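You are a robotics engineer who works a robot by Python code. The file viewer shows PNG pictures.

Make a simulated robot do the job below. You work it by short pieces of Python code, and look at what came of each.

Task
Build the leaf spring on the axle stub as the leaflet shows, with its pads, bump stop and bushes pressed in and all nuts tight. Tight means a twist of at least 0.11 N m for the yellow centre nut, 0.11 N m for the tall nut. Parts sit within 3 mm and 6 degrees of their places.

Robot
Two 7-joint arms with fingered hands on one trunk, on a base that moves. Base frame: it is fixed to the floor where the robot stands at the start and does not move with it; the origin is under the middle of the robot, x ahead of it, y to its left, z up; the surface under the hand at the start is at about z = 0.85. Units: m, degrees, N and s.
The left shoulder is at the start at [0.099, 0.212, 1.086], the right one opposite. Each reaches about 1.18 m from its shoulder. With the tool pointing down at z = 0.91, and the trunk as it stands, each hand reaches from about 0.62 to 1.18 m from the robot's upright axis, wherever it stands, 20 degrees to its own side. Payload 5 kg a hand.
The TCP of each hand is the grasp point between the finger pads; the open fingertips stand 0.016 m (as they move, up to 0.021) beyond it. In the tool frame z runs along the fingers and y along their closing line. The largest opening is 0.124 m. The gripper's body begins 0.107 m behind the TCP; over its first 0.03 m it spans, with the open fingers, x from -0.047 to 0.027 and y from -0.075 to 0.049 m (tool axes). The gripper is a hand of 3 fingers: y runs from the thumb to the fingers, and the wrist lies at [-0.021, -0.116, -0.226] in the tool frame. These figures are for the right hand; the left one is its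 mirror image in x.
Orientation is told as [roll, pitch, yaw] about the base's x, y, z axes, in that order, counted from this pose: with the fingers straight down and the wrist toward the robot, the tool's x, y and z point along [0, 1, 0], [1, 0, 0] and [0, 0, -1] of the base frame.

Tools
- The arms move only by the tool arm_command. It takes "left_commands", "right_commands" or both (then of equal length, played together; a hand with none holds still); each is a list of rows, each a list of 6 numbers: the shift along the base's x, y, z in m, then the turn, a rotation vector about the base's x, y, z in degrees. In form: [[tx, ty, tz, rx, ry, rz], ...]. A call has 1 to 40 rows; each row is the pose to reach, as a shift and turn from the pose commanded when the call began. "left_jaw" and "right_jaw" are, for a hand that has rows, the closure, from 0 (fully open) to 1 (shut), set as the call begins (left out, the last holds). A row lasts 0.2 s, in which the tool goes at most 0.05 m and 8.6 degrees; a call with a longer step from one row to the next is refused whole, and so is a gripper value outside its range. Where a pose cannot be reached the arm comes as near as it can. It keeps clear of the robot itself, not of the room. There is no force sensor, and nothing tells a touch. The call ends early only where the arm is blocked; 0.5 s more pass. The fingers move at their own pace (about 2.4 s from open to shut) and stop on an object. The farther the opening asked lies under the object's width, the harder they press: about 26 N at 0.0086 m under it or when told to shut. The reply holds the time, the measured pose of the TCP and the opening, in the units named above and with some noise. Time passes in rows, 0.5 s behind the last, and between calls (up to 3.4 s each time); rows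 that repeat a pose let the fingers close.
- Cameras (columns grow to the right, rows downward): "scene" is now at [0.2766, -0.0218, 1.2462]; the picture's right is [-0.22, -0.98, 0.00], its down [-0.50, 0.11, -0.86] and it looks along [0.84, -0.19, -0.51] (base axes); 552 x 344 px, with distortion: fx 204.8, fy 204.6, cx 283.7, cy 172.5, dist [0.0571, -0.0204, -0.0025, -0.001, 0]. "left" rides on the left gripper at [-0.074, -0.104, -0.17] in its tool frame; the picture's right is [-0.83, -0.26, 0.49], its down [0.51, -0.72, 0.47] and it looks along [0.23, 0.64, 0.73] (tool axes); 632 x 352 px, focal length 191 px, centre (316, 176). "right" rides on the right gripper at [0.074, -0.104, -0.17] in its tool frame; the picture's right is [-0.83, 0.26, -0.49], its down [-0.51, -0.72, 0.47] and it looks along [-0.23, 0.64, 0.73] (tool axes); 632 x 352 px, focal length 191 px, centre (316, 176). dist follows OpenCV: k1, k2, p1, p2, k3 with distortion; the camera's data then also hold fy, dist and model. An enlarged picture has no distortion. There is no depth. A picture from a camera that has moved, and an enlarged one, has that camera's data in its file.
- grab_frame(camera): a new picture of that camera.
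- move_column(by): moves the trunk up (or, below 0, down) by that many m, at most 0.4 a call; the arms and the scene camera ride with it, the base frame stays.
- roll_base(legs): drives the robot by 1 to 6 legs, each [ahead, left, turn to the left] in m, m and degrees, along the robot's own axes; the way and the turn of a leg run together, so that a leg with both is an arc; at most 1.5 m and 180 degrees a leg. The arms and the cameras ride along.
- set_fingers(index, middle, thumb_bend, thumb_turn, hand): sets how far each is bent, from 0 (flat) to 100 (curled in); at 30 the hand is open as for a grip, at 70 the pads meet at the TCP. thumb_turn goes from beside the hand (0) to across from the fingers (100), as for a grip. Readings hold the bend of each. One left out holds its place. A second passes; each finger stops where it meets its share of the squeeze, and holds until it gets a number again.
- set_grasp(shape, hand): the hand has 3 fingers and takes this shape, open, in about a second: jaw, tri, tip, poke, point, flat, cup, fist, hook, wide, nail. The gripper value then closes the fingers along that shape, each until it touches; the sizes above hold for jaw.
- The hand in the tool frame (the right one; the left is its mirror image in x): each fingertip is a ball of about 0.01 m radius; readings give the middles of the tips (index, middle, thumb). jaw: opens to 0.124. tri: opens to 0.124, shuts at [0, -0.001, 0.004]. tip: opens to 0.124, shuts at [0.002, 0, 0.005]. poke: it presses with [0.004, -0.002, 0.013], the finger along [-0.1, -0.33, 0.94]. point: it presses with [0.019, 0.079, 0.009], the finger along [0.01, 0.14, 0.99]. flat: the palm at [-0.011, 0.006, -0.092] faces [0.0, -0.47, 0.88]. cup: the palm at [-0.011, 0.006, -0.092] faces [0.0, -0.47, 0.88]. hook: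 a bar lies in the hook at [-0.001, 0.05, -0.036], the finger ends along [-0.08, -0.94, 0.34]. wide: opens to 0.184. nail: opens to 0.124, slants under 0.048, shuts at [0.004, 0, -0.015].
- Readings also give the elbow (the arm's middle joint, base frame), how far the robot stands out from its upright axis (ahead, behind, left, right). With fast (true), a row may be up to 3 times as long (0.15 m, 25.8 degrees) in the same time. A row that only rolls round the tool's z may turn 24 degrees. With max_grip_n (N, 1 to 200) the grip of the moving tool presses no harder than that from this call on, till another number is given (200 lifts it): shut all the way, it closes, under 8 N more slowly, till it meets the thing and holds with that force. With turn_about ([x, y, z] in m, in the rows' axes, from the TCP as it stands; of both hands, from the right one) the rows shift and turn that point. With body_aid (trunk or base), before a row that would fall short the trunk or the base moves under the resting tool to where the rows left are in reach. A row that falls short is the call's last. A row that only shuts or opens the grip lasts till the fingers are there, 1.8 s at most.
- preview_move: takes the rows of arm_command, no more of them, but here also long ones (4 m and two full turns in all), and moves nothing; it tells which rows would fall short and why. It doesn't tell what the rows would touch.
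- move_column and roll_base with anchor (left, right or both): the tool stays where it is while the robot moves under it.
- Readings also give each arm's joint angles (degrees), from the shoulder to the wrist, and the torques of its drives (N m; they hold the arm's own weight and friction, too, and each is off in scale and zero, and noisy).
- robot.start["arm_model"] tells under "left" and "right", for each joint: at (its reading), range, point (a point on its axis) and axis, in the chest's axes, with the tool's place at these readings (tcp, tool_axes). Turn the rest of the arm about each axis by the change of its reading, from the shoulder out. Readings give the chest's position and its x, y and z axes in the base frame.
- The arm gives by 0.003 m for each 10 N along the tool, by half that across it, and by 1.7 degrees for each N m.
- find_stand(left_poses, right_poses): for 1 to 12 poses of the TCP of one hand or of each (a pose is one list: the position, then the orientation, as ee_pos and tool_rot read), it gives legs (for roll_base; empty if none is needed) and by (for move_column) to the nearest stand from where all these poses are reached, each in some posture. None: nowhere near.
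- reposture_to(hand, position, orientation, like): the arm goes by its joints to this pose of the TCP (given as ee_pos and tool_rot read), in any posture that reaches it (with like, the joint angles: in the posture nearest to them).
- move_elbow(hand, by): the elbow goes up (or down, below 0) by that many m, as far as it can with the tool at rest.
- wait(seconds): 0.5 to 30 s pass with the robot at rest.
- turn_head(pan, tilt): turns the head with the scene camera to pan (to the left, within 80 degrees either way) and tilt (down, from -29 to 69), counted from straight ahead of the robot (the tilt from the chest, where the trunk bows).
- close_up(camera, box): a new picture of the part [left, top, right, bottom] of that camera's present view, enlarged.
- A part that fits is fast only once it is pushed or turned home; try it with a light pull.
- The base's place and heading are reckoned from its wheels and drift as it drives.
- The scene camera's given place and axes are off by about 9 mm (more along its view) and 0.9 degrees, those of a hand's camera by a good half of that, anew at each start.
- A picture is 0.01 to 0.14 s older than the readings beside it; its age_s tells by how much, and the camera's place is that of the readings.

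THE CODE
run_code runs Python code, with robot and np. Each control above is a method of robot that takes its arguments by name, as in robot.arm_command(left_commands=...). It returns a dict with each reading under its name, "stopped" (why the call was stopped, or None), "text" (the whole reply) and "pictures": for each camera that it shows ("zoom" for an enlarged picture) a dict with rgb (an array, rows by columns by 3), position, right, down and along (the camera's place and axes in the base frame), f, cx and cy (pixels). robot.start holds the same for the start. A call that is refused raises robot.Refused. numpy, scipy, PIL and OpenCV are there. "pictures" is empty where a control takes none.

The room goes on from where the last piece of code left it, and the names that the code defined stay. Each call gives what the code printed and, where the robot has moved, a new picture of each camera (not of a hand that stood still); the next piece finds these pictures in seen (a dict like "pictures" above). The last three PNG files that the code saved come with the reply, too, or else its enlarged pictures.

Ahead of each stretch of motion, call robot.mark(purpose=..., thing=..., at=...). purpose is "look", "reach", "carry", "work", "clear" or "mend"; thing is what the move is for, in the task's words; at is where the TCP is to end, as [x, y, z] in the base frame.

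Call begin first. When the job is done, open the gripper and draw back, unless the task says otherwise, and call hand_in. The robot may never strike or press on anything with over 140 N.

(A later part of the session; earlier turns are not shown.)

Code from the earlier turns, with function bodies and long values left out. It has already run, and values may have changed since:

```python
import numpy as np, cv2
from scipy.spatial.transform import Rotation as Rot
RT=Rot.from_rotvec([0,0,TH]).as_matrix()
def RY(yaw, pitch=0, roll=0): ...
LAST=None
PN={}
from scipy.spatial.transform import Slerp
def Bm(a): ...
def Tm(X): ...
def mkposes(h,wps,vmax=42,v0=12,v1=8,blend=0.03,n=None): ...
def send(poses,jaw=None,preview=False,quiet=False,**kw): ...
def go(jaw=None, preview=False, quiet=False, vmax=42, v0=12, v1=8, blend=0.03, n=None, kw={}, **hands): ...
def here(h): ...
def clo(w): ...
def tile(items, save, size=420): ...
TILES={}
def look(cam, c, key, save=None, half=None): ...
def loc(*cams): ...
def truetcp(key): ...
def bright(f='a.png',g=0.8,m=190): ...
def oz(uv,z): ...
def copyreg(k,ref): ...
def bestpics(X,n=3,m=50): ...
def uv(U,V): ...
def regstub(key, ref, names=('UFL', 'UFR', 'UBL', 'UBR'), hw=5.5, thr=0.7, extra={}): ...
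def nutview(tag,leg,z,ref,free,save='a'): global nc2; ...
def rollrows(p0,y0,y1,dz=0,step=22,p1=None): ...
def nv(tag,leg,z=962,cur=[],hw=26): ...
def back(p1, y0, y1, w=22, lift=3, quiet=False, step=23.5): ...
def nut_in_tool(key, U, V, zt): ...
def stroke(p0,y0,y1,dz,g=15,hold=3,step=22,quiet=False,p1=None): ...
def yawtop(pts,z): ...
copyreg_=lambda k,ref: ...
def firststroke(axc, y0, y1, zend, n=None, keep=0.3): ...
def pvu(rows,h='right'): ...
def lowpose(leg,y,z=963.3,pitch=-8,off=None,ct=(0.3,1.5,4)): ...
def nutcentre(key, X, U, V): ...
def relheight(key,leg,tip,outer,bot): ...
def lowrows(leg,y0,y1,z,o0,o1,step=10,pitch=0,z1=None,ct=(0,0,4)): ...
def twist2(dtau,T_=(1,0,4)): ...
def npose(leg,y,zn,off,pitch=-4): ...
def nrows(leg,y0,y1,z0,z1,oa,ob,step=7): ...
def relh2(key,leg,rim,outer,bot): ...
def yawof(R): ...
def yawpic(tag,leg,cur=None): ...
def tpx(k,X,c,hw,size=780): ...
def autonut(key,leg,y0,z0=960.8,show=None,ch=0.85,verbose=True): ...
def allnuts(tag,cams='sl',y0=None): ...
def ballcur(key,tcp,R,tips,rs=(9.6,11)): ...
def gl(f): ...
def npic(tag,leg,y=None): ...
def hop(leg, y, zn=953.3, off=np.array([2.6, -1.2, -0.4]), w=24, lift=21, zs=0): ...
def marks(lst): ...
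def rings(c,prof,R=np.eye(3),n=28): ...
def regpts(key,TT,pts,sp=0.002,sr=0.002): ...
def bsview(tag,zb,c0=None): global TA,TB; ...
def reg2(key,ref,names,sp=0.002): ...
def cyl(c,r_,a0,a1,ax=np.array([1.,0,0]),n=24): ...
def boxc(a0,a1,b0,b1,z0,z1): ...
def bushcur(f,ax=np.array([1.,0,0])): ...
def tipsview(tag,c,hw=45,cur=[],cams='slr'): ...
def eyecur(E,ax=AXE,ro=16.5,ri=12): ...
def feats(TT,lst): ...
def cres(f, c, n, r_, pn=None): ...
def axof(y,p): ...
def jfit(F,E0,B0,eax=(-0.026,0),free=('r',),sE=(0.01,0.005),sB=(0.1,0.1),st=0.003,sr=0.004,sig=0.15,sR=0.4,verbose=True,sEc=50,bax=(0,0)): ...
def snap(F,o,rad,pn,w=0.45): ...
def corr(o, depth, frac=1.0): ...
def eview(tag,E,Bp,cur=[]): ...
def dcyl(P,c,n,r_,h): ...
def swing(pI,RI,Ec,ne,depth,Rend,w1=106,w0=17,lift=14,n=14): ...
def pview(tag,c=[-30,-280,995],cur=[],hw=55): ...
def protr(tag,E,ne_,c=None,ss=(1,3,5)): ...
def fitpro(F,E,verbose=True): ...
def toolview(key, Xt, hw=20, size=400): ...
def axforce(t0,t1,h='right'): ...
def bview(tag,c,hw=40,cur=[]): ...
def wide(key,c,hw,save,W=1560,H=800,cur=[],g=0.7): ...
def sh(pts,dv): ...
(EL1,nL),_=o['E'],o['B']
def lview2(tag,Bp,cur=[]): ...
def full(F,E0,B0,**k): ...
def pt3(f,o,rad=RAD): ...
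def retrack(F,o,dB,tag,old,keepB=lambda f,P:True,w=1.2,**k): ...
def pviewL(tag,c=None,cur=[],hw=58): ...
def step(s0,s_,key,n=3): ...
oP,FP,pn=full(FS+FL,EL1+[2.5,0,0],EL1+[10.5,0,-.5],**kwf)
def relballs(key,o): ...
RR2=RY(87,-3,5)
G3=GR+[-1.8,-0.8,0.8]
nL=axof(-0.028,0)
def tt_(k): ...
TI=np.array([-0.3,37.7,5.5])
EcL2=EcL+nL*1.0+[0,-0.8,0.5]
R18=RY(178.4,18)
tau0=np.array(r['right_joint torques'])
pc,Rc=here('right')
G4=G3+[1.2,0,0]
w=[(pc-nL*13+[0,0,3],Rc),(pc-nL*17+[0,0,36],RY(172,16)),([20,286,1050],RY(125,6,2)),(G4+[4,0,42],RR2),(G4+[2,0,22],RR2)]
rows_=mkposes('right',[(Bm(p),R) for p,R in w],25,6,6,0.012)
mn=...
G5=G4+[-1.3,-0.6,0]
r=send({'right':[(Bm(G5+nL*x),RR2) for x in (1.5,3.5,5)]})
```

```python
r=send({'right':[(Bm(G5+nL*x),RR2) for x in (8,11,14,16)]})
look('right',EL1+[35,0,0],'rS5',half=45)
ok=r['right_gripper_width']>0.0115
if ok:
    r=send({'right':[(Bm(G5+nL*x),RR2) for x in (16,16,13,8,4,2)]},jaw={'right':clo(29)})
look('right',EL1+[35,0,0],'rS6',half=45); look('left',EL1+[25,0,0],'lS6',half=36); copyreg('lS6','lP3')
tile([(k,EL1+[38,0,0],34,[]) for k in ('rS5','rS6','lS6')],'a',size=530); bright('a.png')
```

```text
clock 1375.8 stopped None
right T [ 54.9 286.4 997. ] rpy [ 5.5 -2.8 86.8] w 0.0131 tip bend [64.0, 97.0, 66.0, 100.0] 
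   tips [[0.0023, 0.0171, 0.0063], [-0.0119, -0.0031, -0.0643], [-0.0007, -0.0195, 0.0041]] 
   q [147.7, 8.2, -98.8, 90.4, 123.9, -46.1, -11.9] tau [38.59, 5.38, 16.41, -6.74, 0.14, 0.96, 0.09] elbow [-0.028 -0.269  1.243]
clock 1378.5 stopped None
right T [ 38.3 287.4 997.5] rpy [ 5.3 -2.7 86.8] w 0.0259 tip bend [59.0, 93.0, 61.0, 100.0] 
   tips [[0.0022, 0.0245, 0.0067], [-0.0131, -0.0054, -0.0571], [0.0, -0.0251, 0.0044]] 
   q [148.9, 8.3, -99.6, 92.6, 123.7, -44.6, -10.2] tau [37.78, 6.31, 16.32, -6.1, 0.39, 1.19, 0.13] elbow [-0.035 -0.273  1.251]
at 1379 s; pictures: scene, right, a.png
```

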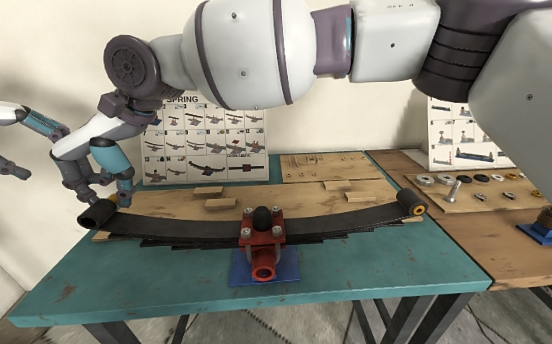

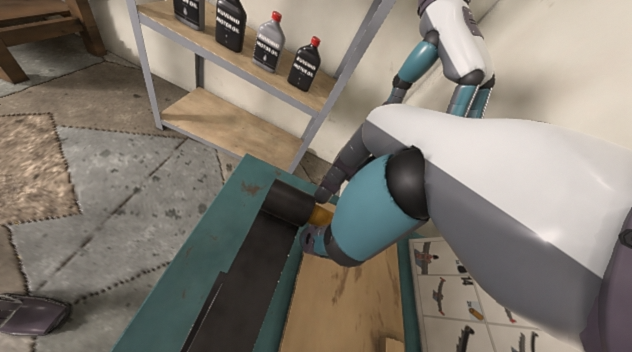

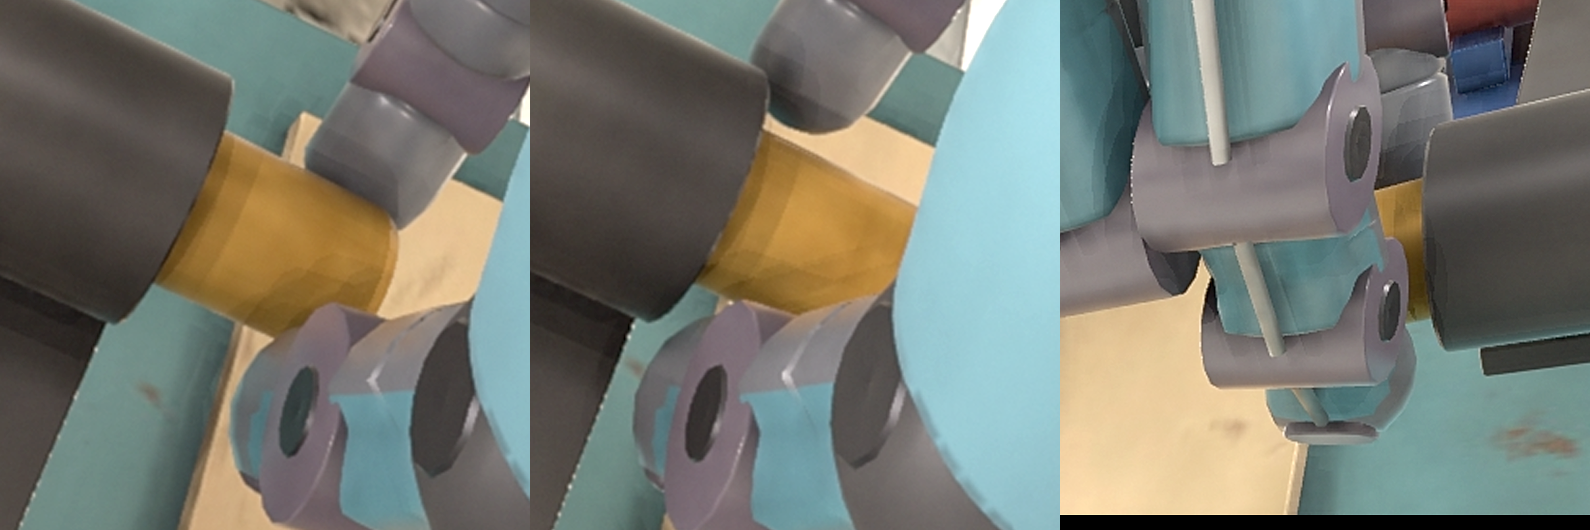

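```python
G6=G5+nL*2
r=send({'right':[(Bm(G6),RR2)]},jaw={'right':1.0},max_grip_n=14)
r=send({'right':[(Bm(G6+nL*x),RR2) for x in (3,8,14,20,25,28)]})
loc('scene'); look('scene',EL1+[30,0,0],'sS7',half=30); look('right',EL1+[35,0,0],'rS7',half=55); look('left',EL1+[22,0,0],'lS7',half=42); copyreg('lS7','lP3')
tile([(k,EL1+[28,0,0],42,[]) for k in ('sS7','rS7')],'a',size=780); bright('a.png'); TA=dict(TILES)
TC,dv=wide('lS7',EL1+[18,0,0],52,'c',H=700)
```

```text
!! right err 0.0069 None clock: 1379.8
left_ee_pos: [0.9746, 0.3757, 1.0319]
left_tool_rot: [0.0, -15.2, -72.9]
left_gripper_width: 0.0568
left_shape: jaw
left_bend: [51.0, 52.0, 50.0, 100.0]
left_fingertips: [[-0.0089, 0.0384, 0.0045], [0.0162, 0.0363, 0.0048], [-0.0001, -0.039, 0.0032]]
left_joint angles: [-22.8, 97.4, 73.1, 93.6, 128.3, -62.4, -43.1]
left_joint torques: [21.89, 17.16, 15.75, -0.81, 1.08, 1.24, 0.14]
le
clock 1379.8 stopped None
right T [  39.   287.  1004.1] rpy [ 5.3 -3.1 86.8] w 0.0161 tip bend [66.0, 95.0, 63.0, 100.0] 
   tips [[0.0028, 0.0154, 0.005], [-0.012, -0.0044, -0.061], [-0.0006, -0.0212, 0.0027]] 
   q [149.1, 8.4, -99.2, 92.4, 123.9, -44.7, -10.2] tau [31.59, 2.14, 8.98, -2.42, -0.21, -2.24, -0.26] elbow [-0.032 -0.27   1.252]
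clock 1381.7 stopped None
right T [ 67.  285.5 997.7] rpy [ 5.3 -2.8 86.8] w 0.0114 tip bend [65.0, 100.0, 66.0, 100.0] 
   tips [[0.0028, 0.0154, 0.005], [-0.0124, -0.0037, -0.0689], [-0.0016, -0.0188, 0.0044]] 
   q [146.8, 8.0, -98.2, 88.5, 124.0, -47.4, -13.4] tau [38.76, 4.68, 17.84, -6.32, 0.58, 1.24, 0.11] elbow [-0.027 -0.267  1.236]
autoreg [('scene', 49)]
at 1382 s; pictures: scene, right, a.png, c.png
```

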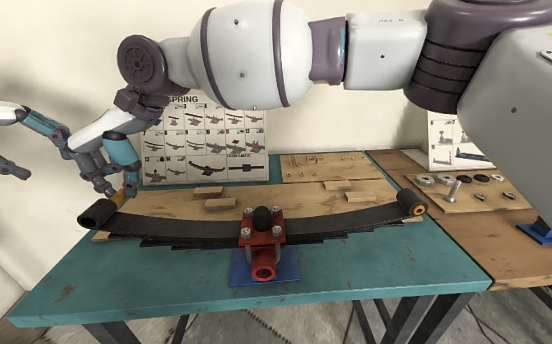

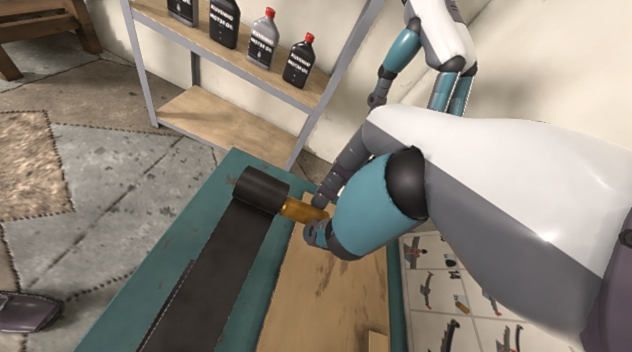

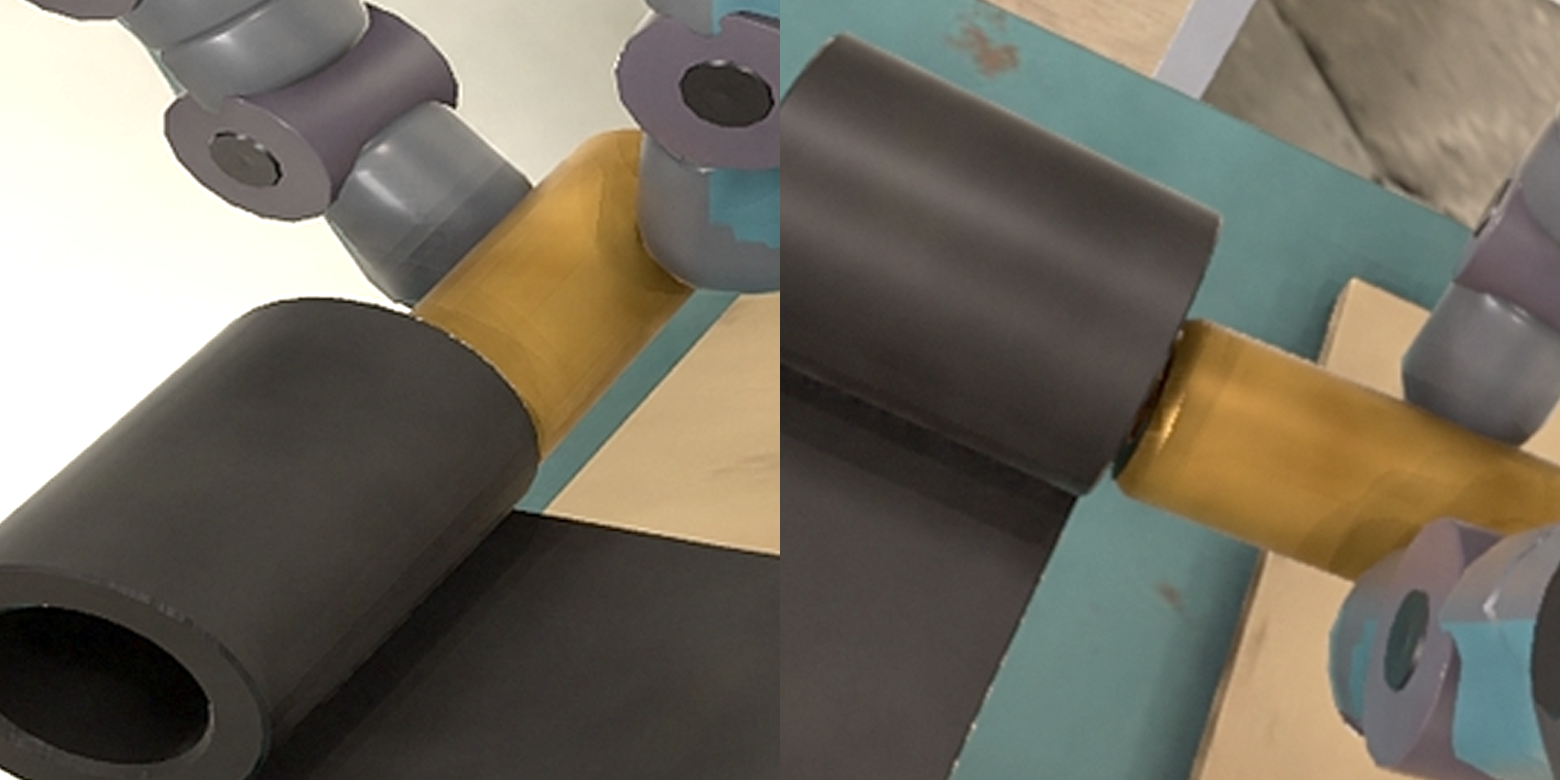

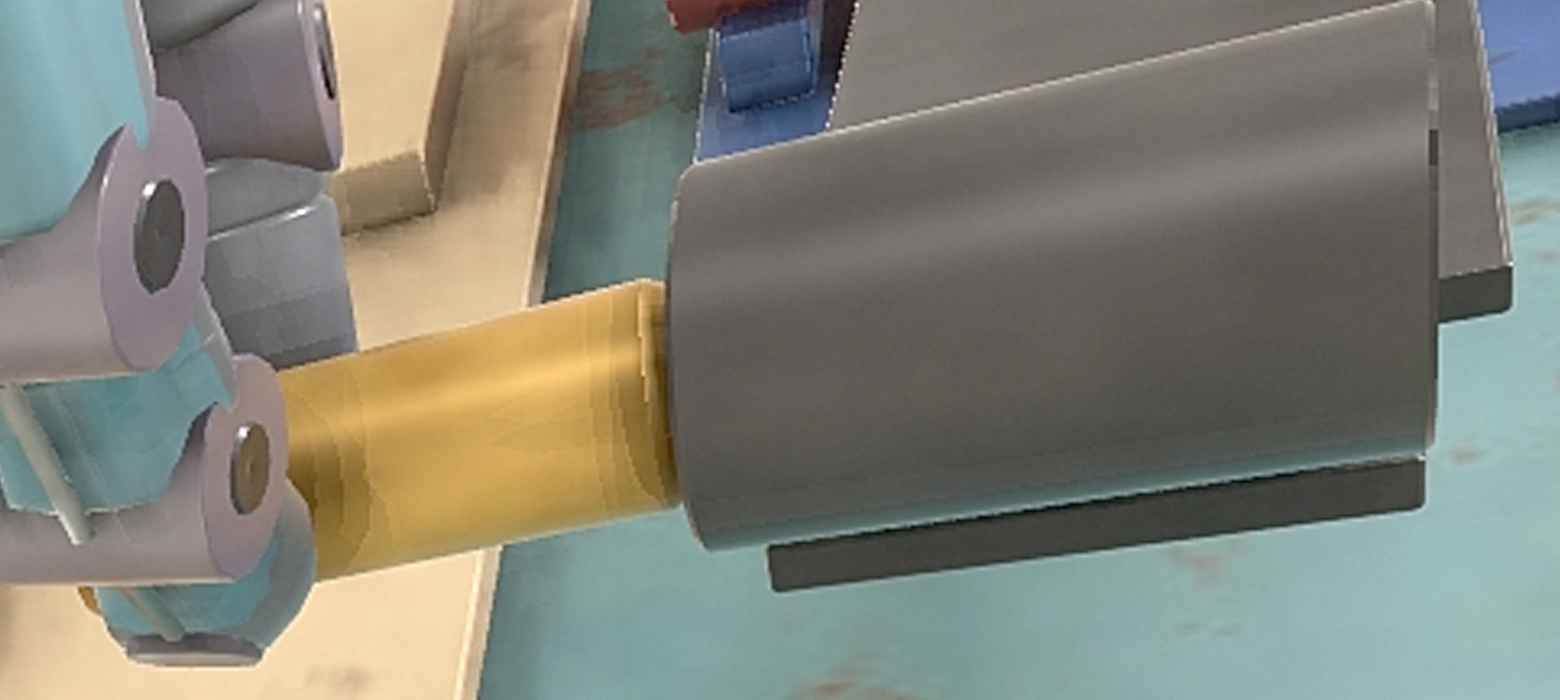

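```python
FS=feats(TA,[('E','c',21.5,'Ro',[(250,312),(320,297),(400,309),(480,357),(525,410),(538,460),(1222,228),(1205,280),(1140,405),(1105,470)]),('E','s',0,'Ro',[(200,355),(100,445),(20,520),(522,503),(860,44),(1000,110),(1190,200)]),
 ('E','c',-21.5,'Ro',[(30,567),(120,585),(200,625),(820,52),(790,95)]),
 ('B','s',0,'rb',[(425,303),(480,243),(555,170),(555,445),(620,372),(685,303),(1215,326),(1300,360),(1390,397),(1140,502),(1230,535),(1340,575)]),('B','c',23.2,'rb',[(600,133),(625,130)])])
FL=feats(TC,[('E','s',0,'Ro',sh([(720,159),(900,118),(1150,62),(1380,9),(740,547),(950,520),(1200,487),(1400,460)],dv)),('E','c',21.7,'Ro',sh([(668,350),(673,220),(685,490)],dv)),
 ('B','s',0,'rb',sh([(300,366),(450,330),(620,286),(340,577),(480,549),(640,516)],dv)),('B','c',-23.2,'rb',sh([(641,300),(647,365)],dv))])
kwf=dict(sR=0.05,sEc=1.5,st=0.004,sr=0.002,free=('l','r'),eax=(-0.03,0),sE=(0.004,0.003),bax=(-0.03,0))
oS,FS7,pn=full(FS+FL,oP['E'][0],oP['E'][0]+[50,-1,-2],**kwf)
for q in pn: PN[q]=pn[q]
def rearrel(o):
    (E_,n_),(B_,nb_)=o['E'],o['B']; w=B_-25*nb_-E_; s_=w@n_; print('tip behind rear face',round(s_-22,1),'lateral',(w-n_*s_)[1:].round(2),'yaw,pitch',np.degrees(nb_-n_)[1:].round(1))
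rearrel(oS); relballs('rS7',oS); print(truetcp('rS7')-oS['B'][0])
```

```text
eye [  5.11 281.59 994.35] [ 0.999 -0.032 -0.001] bush [ 54.83 279.9  988.94] [ 0.998  0.05  -0.045] {'Ro': np.float64(16.73), 'Ri': np.float64(10.7), 'rb': np.float64(10.34), 'rf': np.float64(9.23), 'rh': np.float64(4.8)}
tip depth, off b, off z, yaw, pitch [96.64  1.95 -6.48  4.69 -2.51] +- [0.19 0.3  0.23 0.38 0.3 ] rms 0.122 max 0.29
cam [ 0.1 -4.8 -1.5] [0.09 0.19 0.  ]
cam [-0.3 -2.6 -2.2] [-0.01  0.02 -0.04]
tip behind rear face 2.9 lateral [-2.14 -4.28] yaw,pitch [ 4.7 -2.5]
index from rear face 35.6 lateral [17.9 -2.6]
thumb from rear face 39.2 lateral [-16.4  -4. ]
[10.753   1.9356  6.78  ]
at 1382 s; pictures: none, as the robot has not moved
```

```python
def corr_rear(o,dist,rel):
    (E_,n_),(B_,nb_)=o['E'],o['B']; p,R=here('right'); rv=np.cross(nb_,n_); dR=Rot.from_rotvec(rv); rel=np.array(rel)
    newc=E_+n_*(22+dist+25); d=(newc+dR.apply(rel))-(B_+rel)
    return p+d,Rot.from_rotvec(RT@rv).as_matrix()@R,newc
p5,R5,Bn=corr_rear(oS,5,[10.8,1.9,6.8]); print(p5,here('right')[0])
r=go(right=[(p5,R5)],vmax=4,v0=3,v1=2)
loc('scene'); look('scene',EL1+[30,0,0],'sS8',half=30); look('right',EL1+[35,0,0],'rS8',half=55); look('left',EL1+[22,0,0],'lS8',half=42); copyreg('lS8','lS7')
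tile([(k,EL1+[28,0,0],42,[]) for k in ('sS8','rS8')],'a',size=780); bright('a.png'); TA=dict(TILES)
TC,dv=wide('lS8',EL1+[18,0,0],52,'c',H=700)
```

```text
[  69.4501  283.7305 1003.245 ] [ 67.3804 284.5704 997.4008]
clock 1383.7 stopped None
right T [  68.2  285.6 1003.1] rpy [ 2.6 -3.2 82.8] w 0.0114 tip bend [65.0, 100.0, 66.0, 100.0] 
   tips [[0.0028, 0.0154, 0.005], [-0.013, -0.0034, -0.0713], [-0.0016, -0.0188, 0.0044]] 
   q [151.0, 8.2, -101.5, 91.3, 121.2, -42.6, -7.1] tau [38.24, 5.62, 17.15, -7.05, 0.45, 1.16, 0.1] elbow [-0.04  -0.268  1.27 ]
autoreg [('scene', 57)]
at 1384 s; pictures: scene, right, a.png, c.png
```

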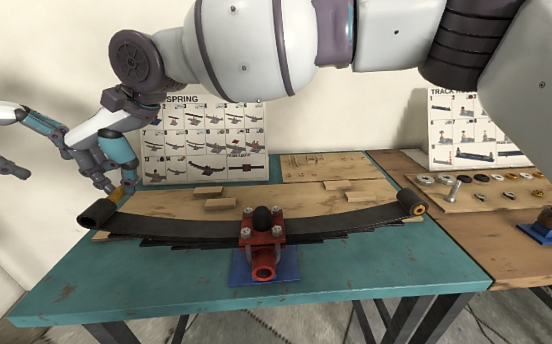

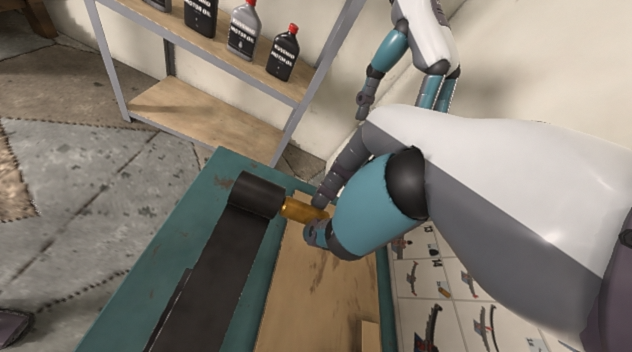

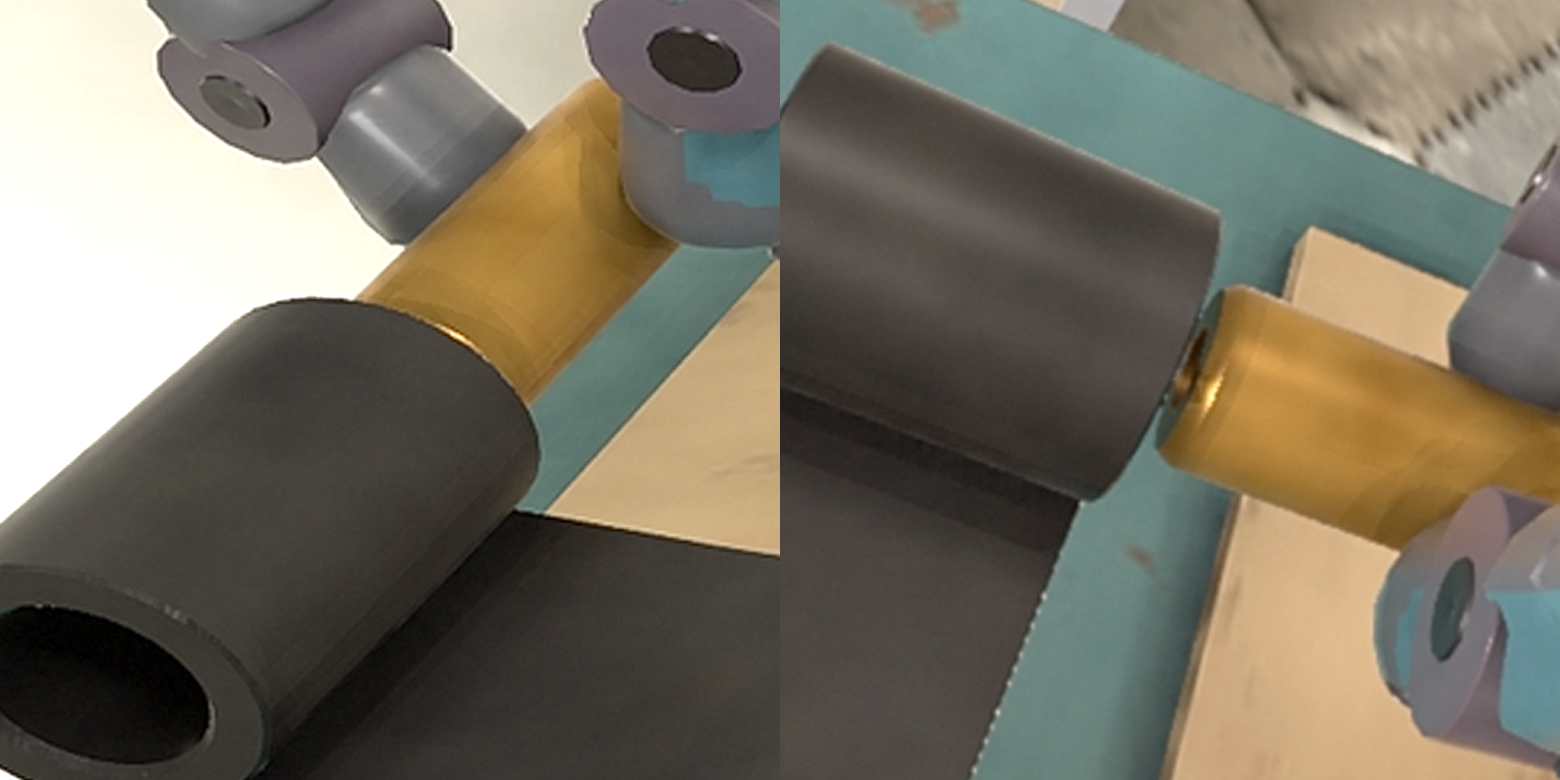

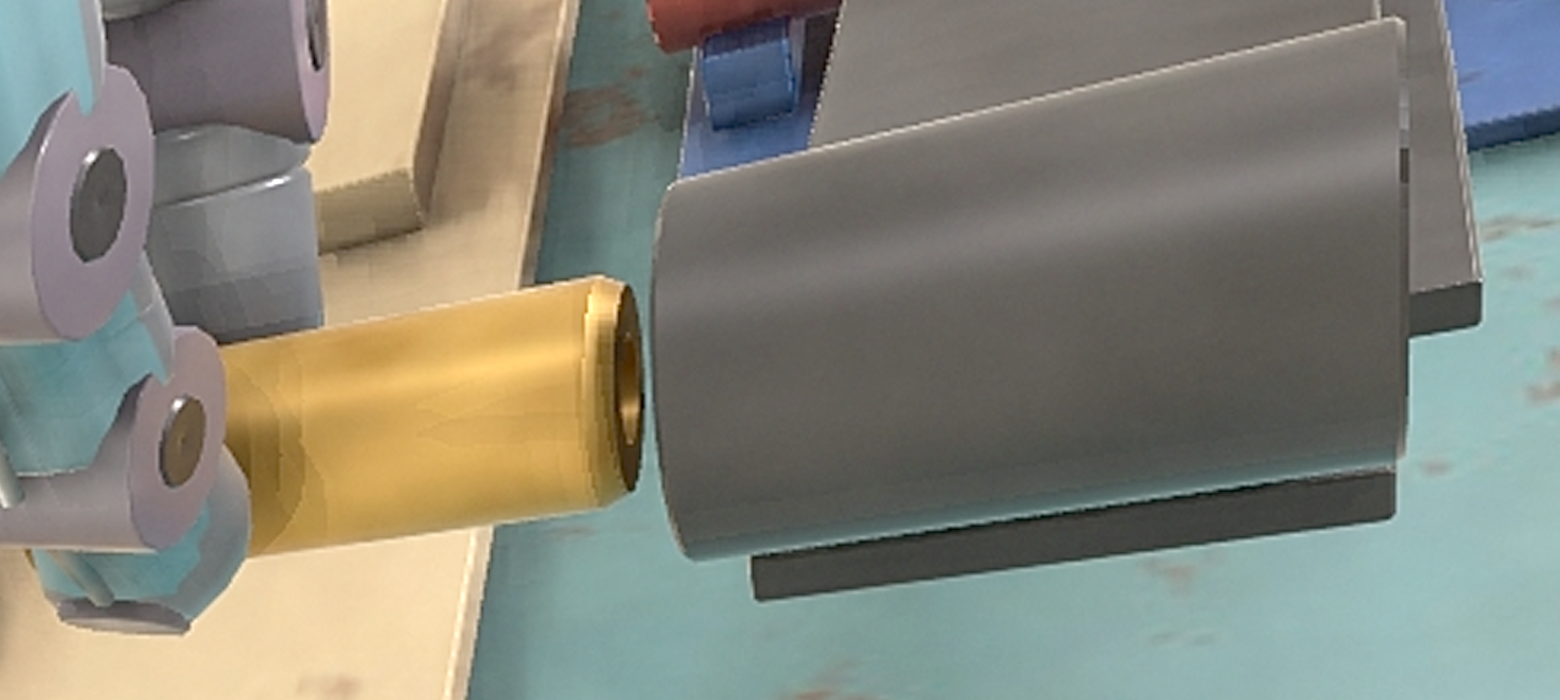

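```python
FS=feats(TA,[('E','c',21.5,'Ro',[(250,312),(320,297),(400,309),(480,357),(525,410),(538,460),(1220,235),(1208,285),(1150,415),(1110,485)]),('E','s',0,'Ro',[(200,355),(100,445),(20,520),(522,503),(860,53),(1000,114),(1190,198)]),
 ('E','c',-21.5,'Ro',[(30,567),(120,585),(200,625),(812,62),(788,100)]),
 ('B','s',0,'rb',[(375,282),(450,205),(545,115),(545,388),(610,315),(668,252),(1265,294),(1350,329),(1440,365),(1190,474),(1290,508),(1385,543)])])
FL=feats(TC,[('E','s',0,'Ro',sh([(700,176),(900,130),(1150,74),(1370,23),(720,558),(950,529),(1200,497),(1380,472)],dv)),('E','c',21.7,'Ro',sh([(653,350),(658,230),(670,500)],dv)),
 ('B','s',0,'rb',sh([(250,342),(420,310),(580,280),(280,553),(430,532),(580,510)],dv)),('B','c',-25,'rf',sh([(644,390),(640,320),(641,460)],dv))])
oS2,FS8,pn=full(FS+FL,oS['E'][0],Bn,**kwf)
for q in pn: PN[q]=pn[q]
rearrel(oS2)
```

```text
eye [  5.18 281.76 994.43] [ 0.999 -0.032  0.001] bush [ 56.14 280.73 994.73] [ 0.999 -0.021  0.025] {'Ro': np.float64(16.74), 'Ri': np.float64(10.7), 'rb': np.float64(10.27), 'rf': np.float64(9.23), 'rh': np.float64(4.8)}
tip depth, off b, off z, yaw, pitch [97.96  0.85  0.85  0.6   1.38] +- [0.15 0.27 0.23 0.33 0.3 ] rms 0.112 max 0.29
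cam [ 0.4 -5.9 -2.2] [0.1  0.2  0.02]
cam [-0.5 -3.  -2.1] [-0.    0.02 -0.04]
tip behind rear face 4.0 lateral [ 0.33 -0.35] yaw,pitch [0.6 1.4]
at 1384 s; pictures: none, as the robot has not moved
```

```python
nL=axof(-0.032,0); pR0=here('right')[0]+[0,-0.25,0.1]; tau0=np.array(LAST['right_joint torques']); ks=[]; s0=0
robot.mark(purpose='work',thing='press the second orange bush into the left eye from the rear',at=list(Bm(pR0-26*nL)))
for i,s_ in enumerate((6,11,16,21,26)):
    r=send({'right':[(Bm(pR0-nL*x),R5) for x in np.linspace(s0,s_,4)[1:]]},quiet=True); s0=s_; F_=axforce(tau0,r['right_joint torques'])
    look('left',EL1+[20,0,0],'lU%d'%i,half=34); copyreg('lU%d'%i,'lS8'); ks.append('lU%d'%i); print(s_,round(F_,1),r['right_joint torques'],Tm(r['right_ee_pos']).round(1))
    if F_<-2.5: break
tile([(k,EL1+[30,0,0],24,[]) for k in ks],'a',size=316); bright('a.png',0.7)
```

```text
6 0.9 [39.16, 5.5, 16.72, -8.67, 0.43, 1.41, 0.28] [  63.   284.7 1004. ]
11 0.7 [37.16, 4.96, 17.65, -8.51, 0.41, 1.22, 0.14] [  57.7  284.6 1004.1]
16 1.0 [38.92, 5.75, 16.92, -8.09, 0.39, 1.37, 0.04] [  54.   285.6 1004.1]
21 1.0 [37.28, 5.19, 17.01, -8.92, 0.46, 1.29, 0.05] [  47.8  284.3 1004.4]
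26 0.9 [37.98, 5.37, 16.77, -7.43, 0.26, 1.38, 0.08] [  42.9  284.4 1003.1]
at 1389 s; pictures: scene, right, a.png
```

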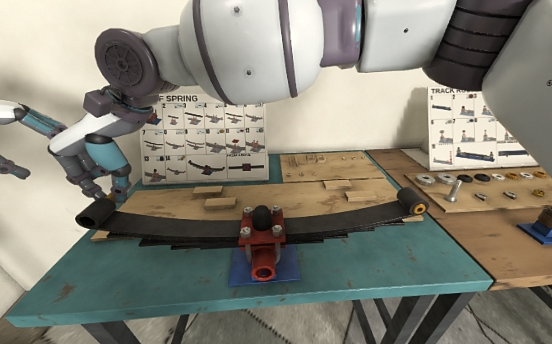

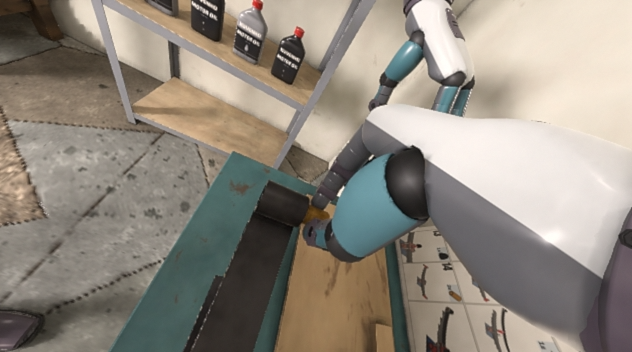

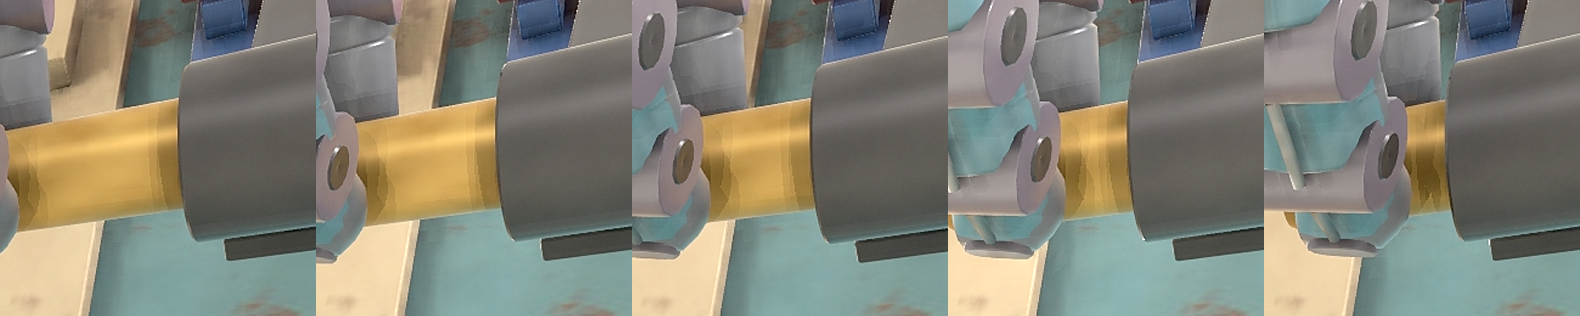

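```python
def swing2(pI,RI,Ec,ne,depth,Rend,w1,w0=14,lift=14,n=15,dz=3.5):
    Bc=Ec+ne*(22-depth+25); pend=(Bc+25*ne+Ec-22*ne)/2+[0,0,dz]
    sl=Slerp([0,1],Rot.from_matrix([RI,Rend])); rows=[]; mn=99
    U=np.r_[0,0,0,np.interp(np.arange(1,n-2),[0,1,n-4,n-3],[0,0.05,0.95,1])]
    Z=np.r_[0,0.1,0.5,np.sin(np.pi*np.clip(0.3+0.7*np.arange(1,n-2)/(n-3),0,1))]
    for i in range(n):
        p=pI+(pend-pI)*U[i]+[0,0,lift*Z[i]]; R=sl(U[i]).as_matrix(); rows.append((p,R)); w=min(w1,w0+52*0.2*(i+0.5)); out=[]
        for t_,r_ in (([2,w/2+10,4.5],9.6),([0,-w/2-10.5,3],11)):
            P=p+(R@np.array(t_))@RT; out+=[dcyl(P,Ec,ne,16.7,22)-r_,dcyl(P,Bc,ne,10.4,25)-r_]
        if i>2: mn=min(mn,min(out))
    print('min clearance',round(mn,1),'end',pend.round(1)); return rows
pI,RI=here('right'); EcL3=np.array([6.0,286.3,993.0]); RPL=RY(-1.8)
rowsP=swing2(pI,RI,EcL3,nL,22,RPL,w1=96,dz=4.3)
if pvu([(Bm(p),R) for p,R in rowsP]):
    r=send({'right':[(Bm(p),R) for p,R in rowsP]},jaw={'right':clo(96)},max_grip_n=30)
    loc('scene'); look('right',EL1+[20,0,0],'rV0',half=60); look('left',EL1+[20,0,0],'lV0',half=52); copyreg('lV0','lS8')
    wide('lV0',EL1+[18,0,0],68,'c',H=600); tile([('rV0',EL1+[25,0,0],50,[])],'a',size=600); bright('a.png')
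```

```text
min clearance 3.7 end [ 20.  285.9 997.3]
15 every row is in reach
clock 1394.2 stopped None
right T [ 19.5 287.4 999.3] rpy [ 0.3  0.1 -1.9] w 0.0961 tip bend [39.0, 93.0, 39.0, 99.0] 
   tips [[-0.0002, 0.0578, 0.0052], [-0.0136, -0.004, -0.0581], [0.0002, -0.0582, 0.0038]] 
   q [150.4, -3.7, -91.8, 100.4, 77.1, -91.9, 105.3] tau [33.06, 7.95, 14.55, -7.5, -1.17, -0.38, 0.14] elbow [-0.039 -0.168  1.266]
autoreg [('scene', 50)]
at 1394 s; pictures: scene, right, c.png, a.png
```

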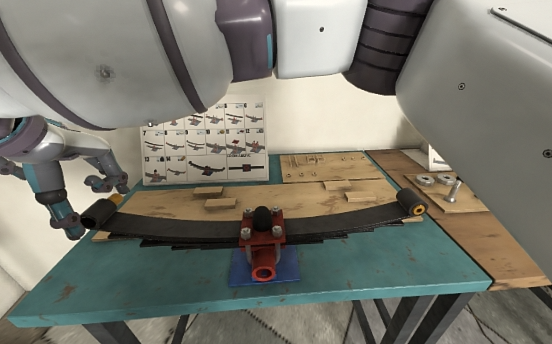

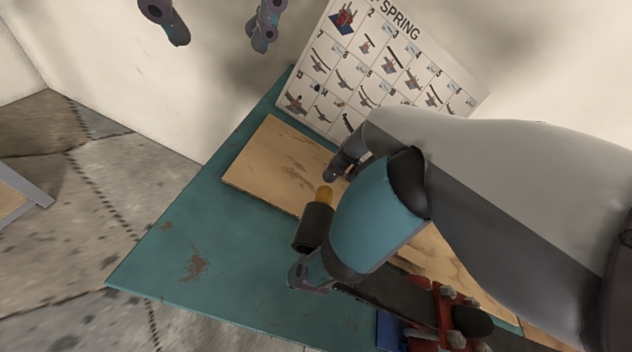

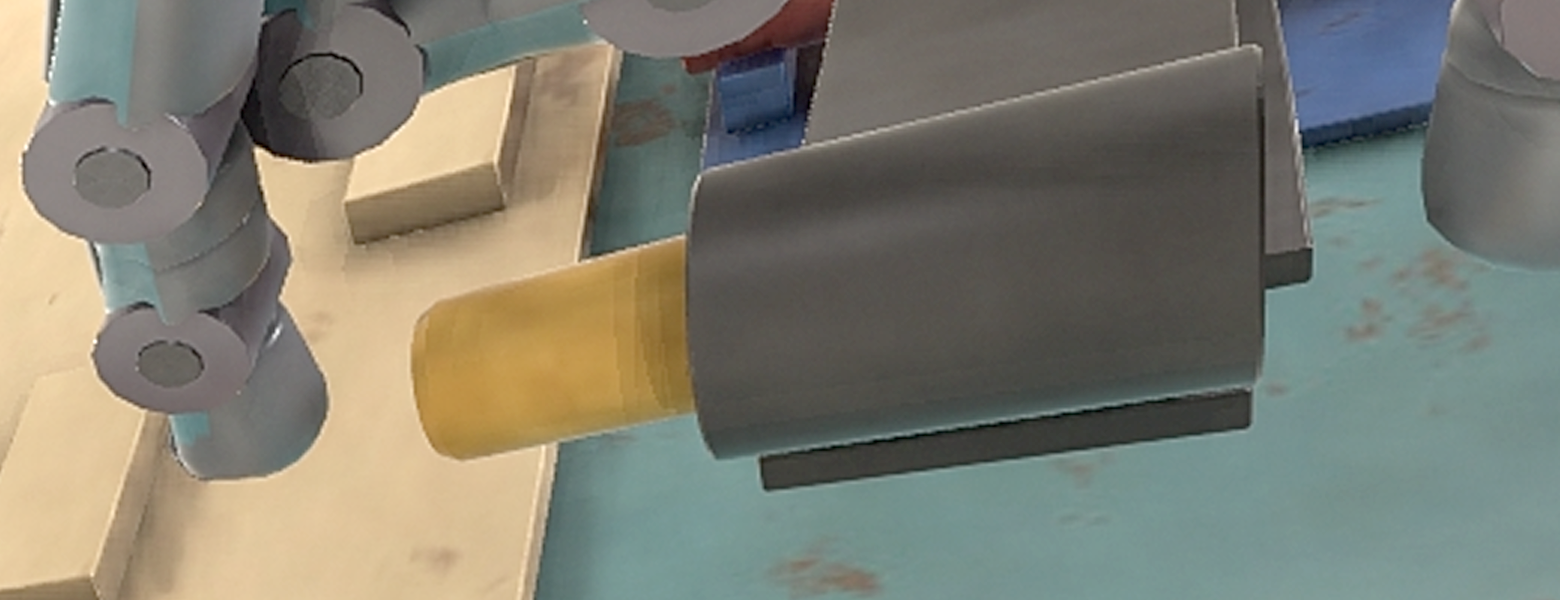

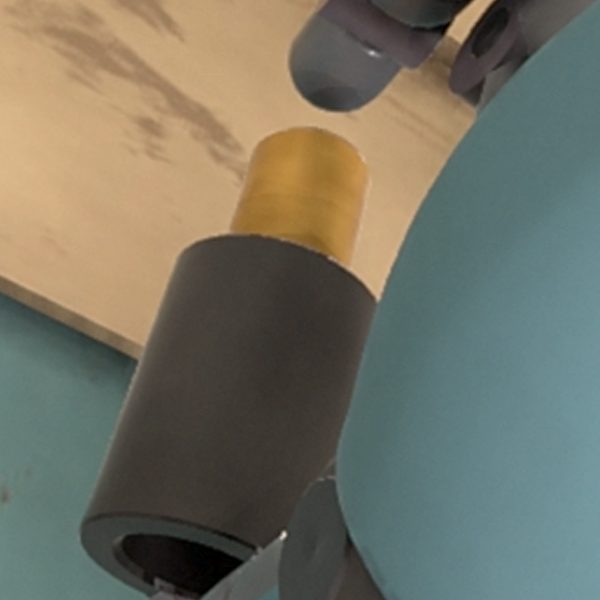

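```python
p1,_=here('right')
r=send({'right':[(Bm(p1-nL*x),RPL) for x in (0.5,1.2,2)]},jaw={'right':clo(80)},quiet=True); tau0=np.array(r['right_joint torques']); print(tau0)
ks=[]; s0=2
def stepR(s0,s_,key,n=3):
    r=send({'right':[(Bm(p1-nL*x),RPL) for x in np.linspace(s0,s_,n+1)[1:]]},quiet=True); F_=axforce(tau0,r['right_joint torques'])
    look('left',EL1+[10,0,0],key,half=44); copyreg(key,'lS8'); print(s_,round(F_,1),r['right_joint torques'],Tm(r['right_ee_pos']).round(1)); return F_
for i,s_ in enumerate((8,13,17,21,24)):
    F_=stepR(s0,s_,'lV%d'%(i+1)); s0=s_; ks.append('lV%d'%(i+1))
    if F_<-2.0: break
tile([(k,EL1+[34,0,0],24,[]) for k in ks],'a',size=316); bright('a.png',0.7)
```

```text
[33.54  8.31 15.51 -6.82 -1.17 -0.4   0.3 ]
8 -0.6 [32.83, 8.97, 15.77, -6.78, -1.01, -0.32, 0.17] [ 10.7 287.1 998.8]
13 -0.4 [33.21, 7.95, 15.09, -6.12, -1.13, -0.5, 0.12] [  7.9 287.6 996.8]
17 -0.6 [32.78, 7.42, 15.13, -7.04, -0.98, -0.48, 0.1] [  3.1 288.9 997.9]
21 -0.4 [32.13, 8.08, 15.03, -6.69, -1.1, -0.37, 0.17] [ -0.6 287.7 996.4]
24 -0.4 [33.29, 8.1, 15.69, -6.34, -1.11, -0.39, 0.29] [ -3.1 288.3 998.8]
at 1400 s; pictures: scene, right, a.png
```

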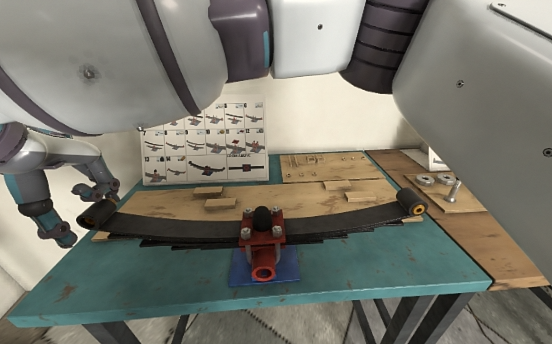

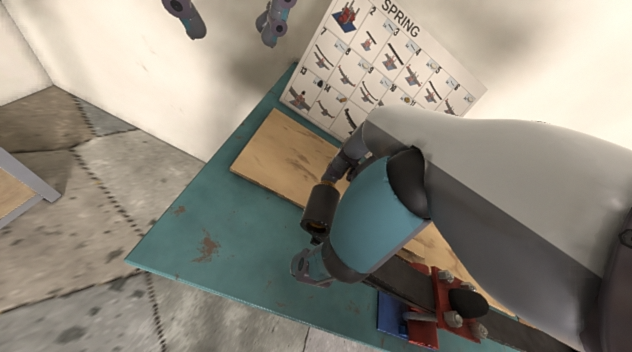

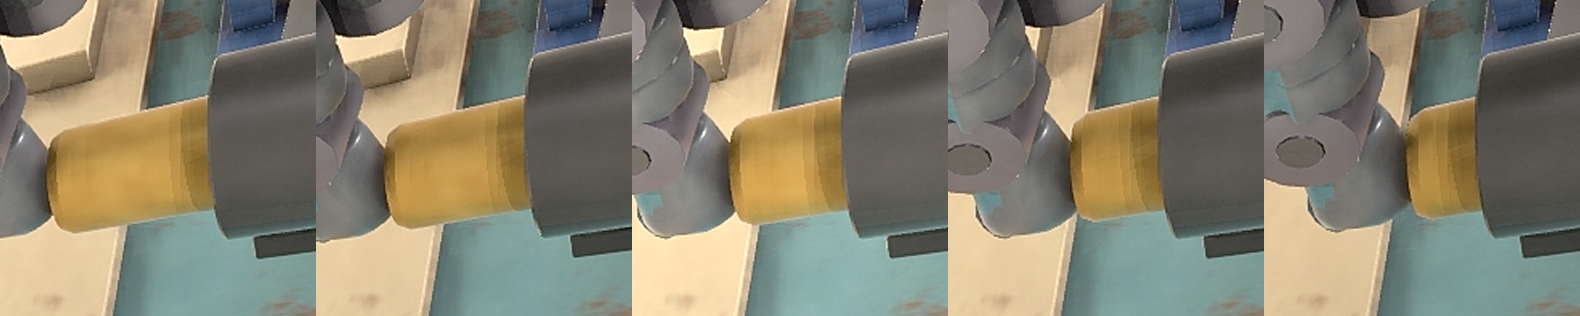

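```python
ks=[]
for i,s_ in enumerate((27,29.5,31.5,33.2)):
    F_=stepR(s0,s_,'lW%d'%i,n=2); s0=s_; ks.append('lW%d'%i)
    if F_<-2.0: break
tile([(k,EL1+[28,0,0],18,[]) for k in ks],'a',size=390); bright('a.png',0.7)
wide(ks[-1],EL1+[3,0,0],50,'c',H=600)
```

```text
27 -0.6 [32.95, 8.17, 15.22, -7.08, -0.97, -0.47, 0.05] [ -5.6 288.6 998.6]
29.5 -0.4 [32.56, 8.5, 15.13, -6.73, -1.01, -0.56, 0.08] [-10.  288.6 998.5]
31.5 0.1 [32.68, 7.98, 14.86, -6.35, -1.24, -0.5, 0.12] [-13.6 287.6 997.6]
33.2 -0.2 [32.76, 7.58, 14.99, -6.82, -1.1, -0.56, 0.11] [-13.7 288.3 999. ]
at 1403 s; pictures: scene, right, a.png, c.png
```

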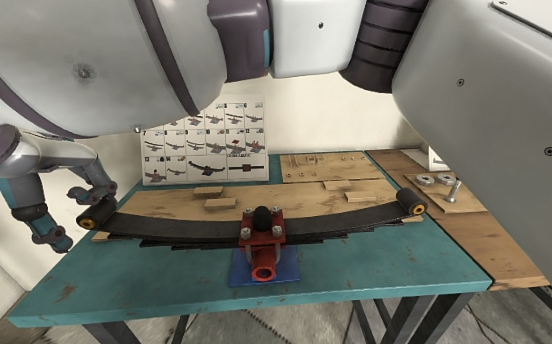

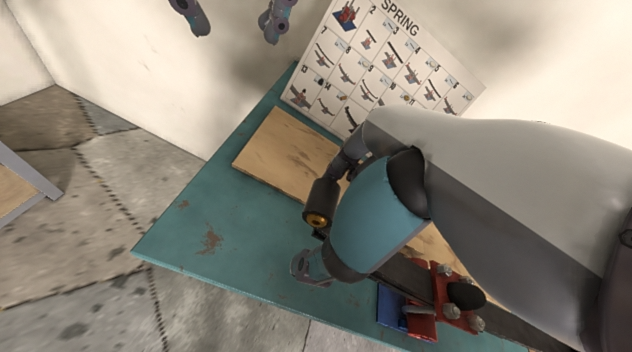

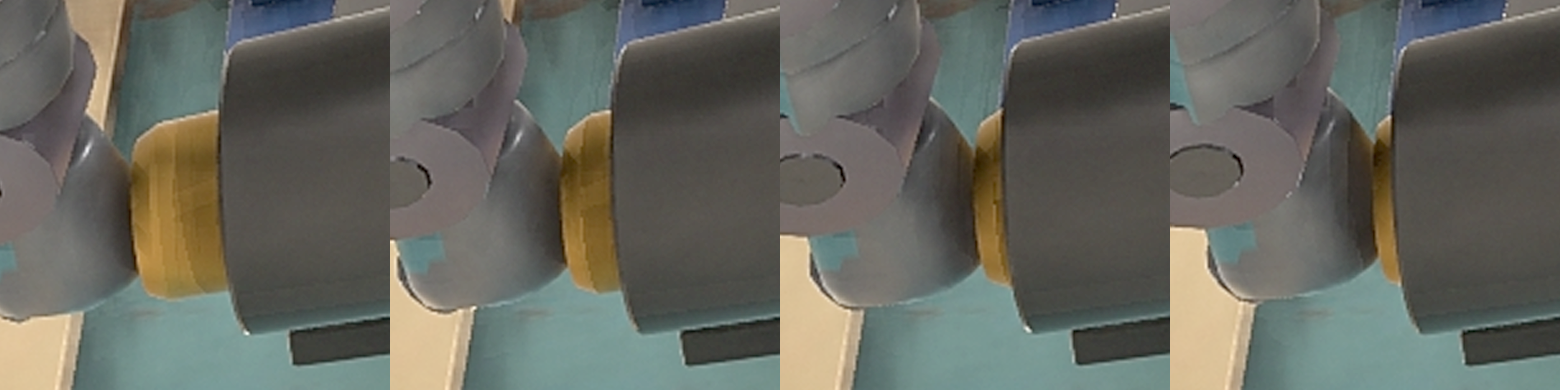

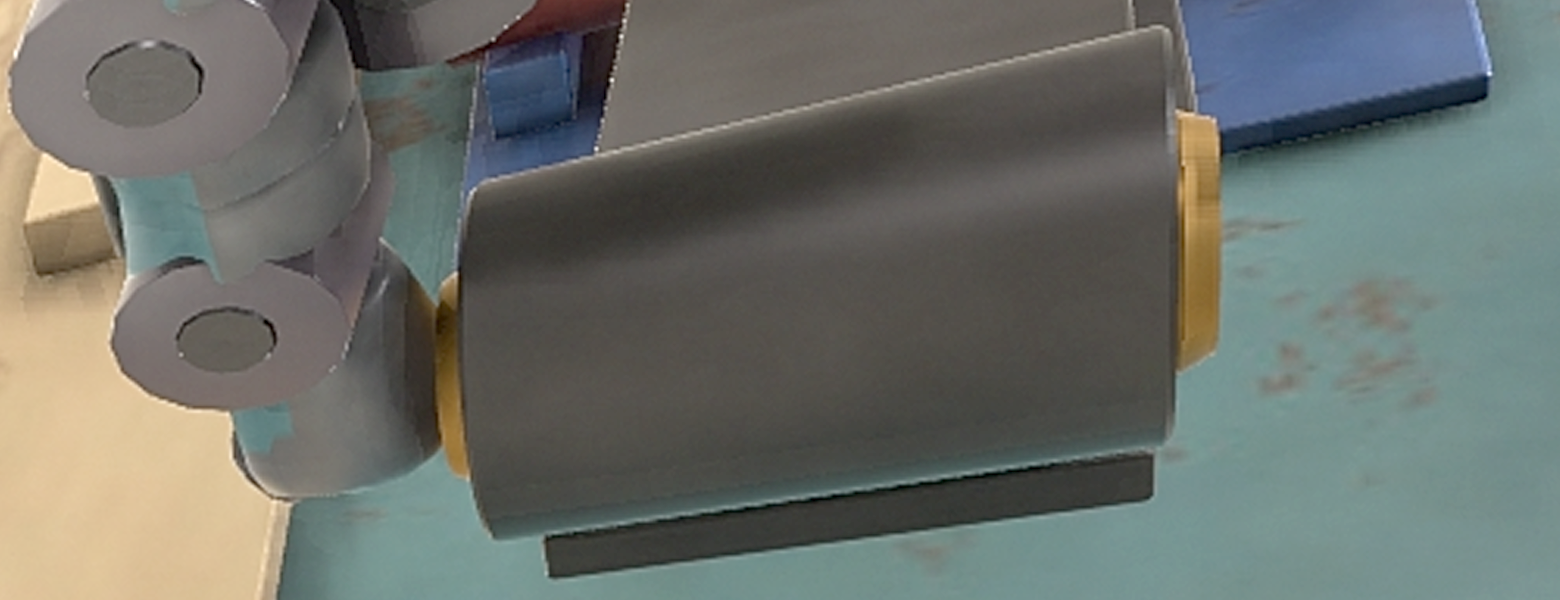

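```python
F_=stepR(s0,34.8,'lW5',n=2); s0=34.8
wide('lW5',EL1+[3,0,0],50,'c',H=600)
```

```text
34.8 -0.5 [32.7, 8.06, 15.83, -7.21, -1.02, -0.38, 0.16] [-14.8 288.  998.9]
at 1404 s; pictures: scene, c.png
```

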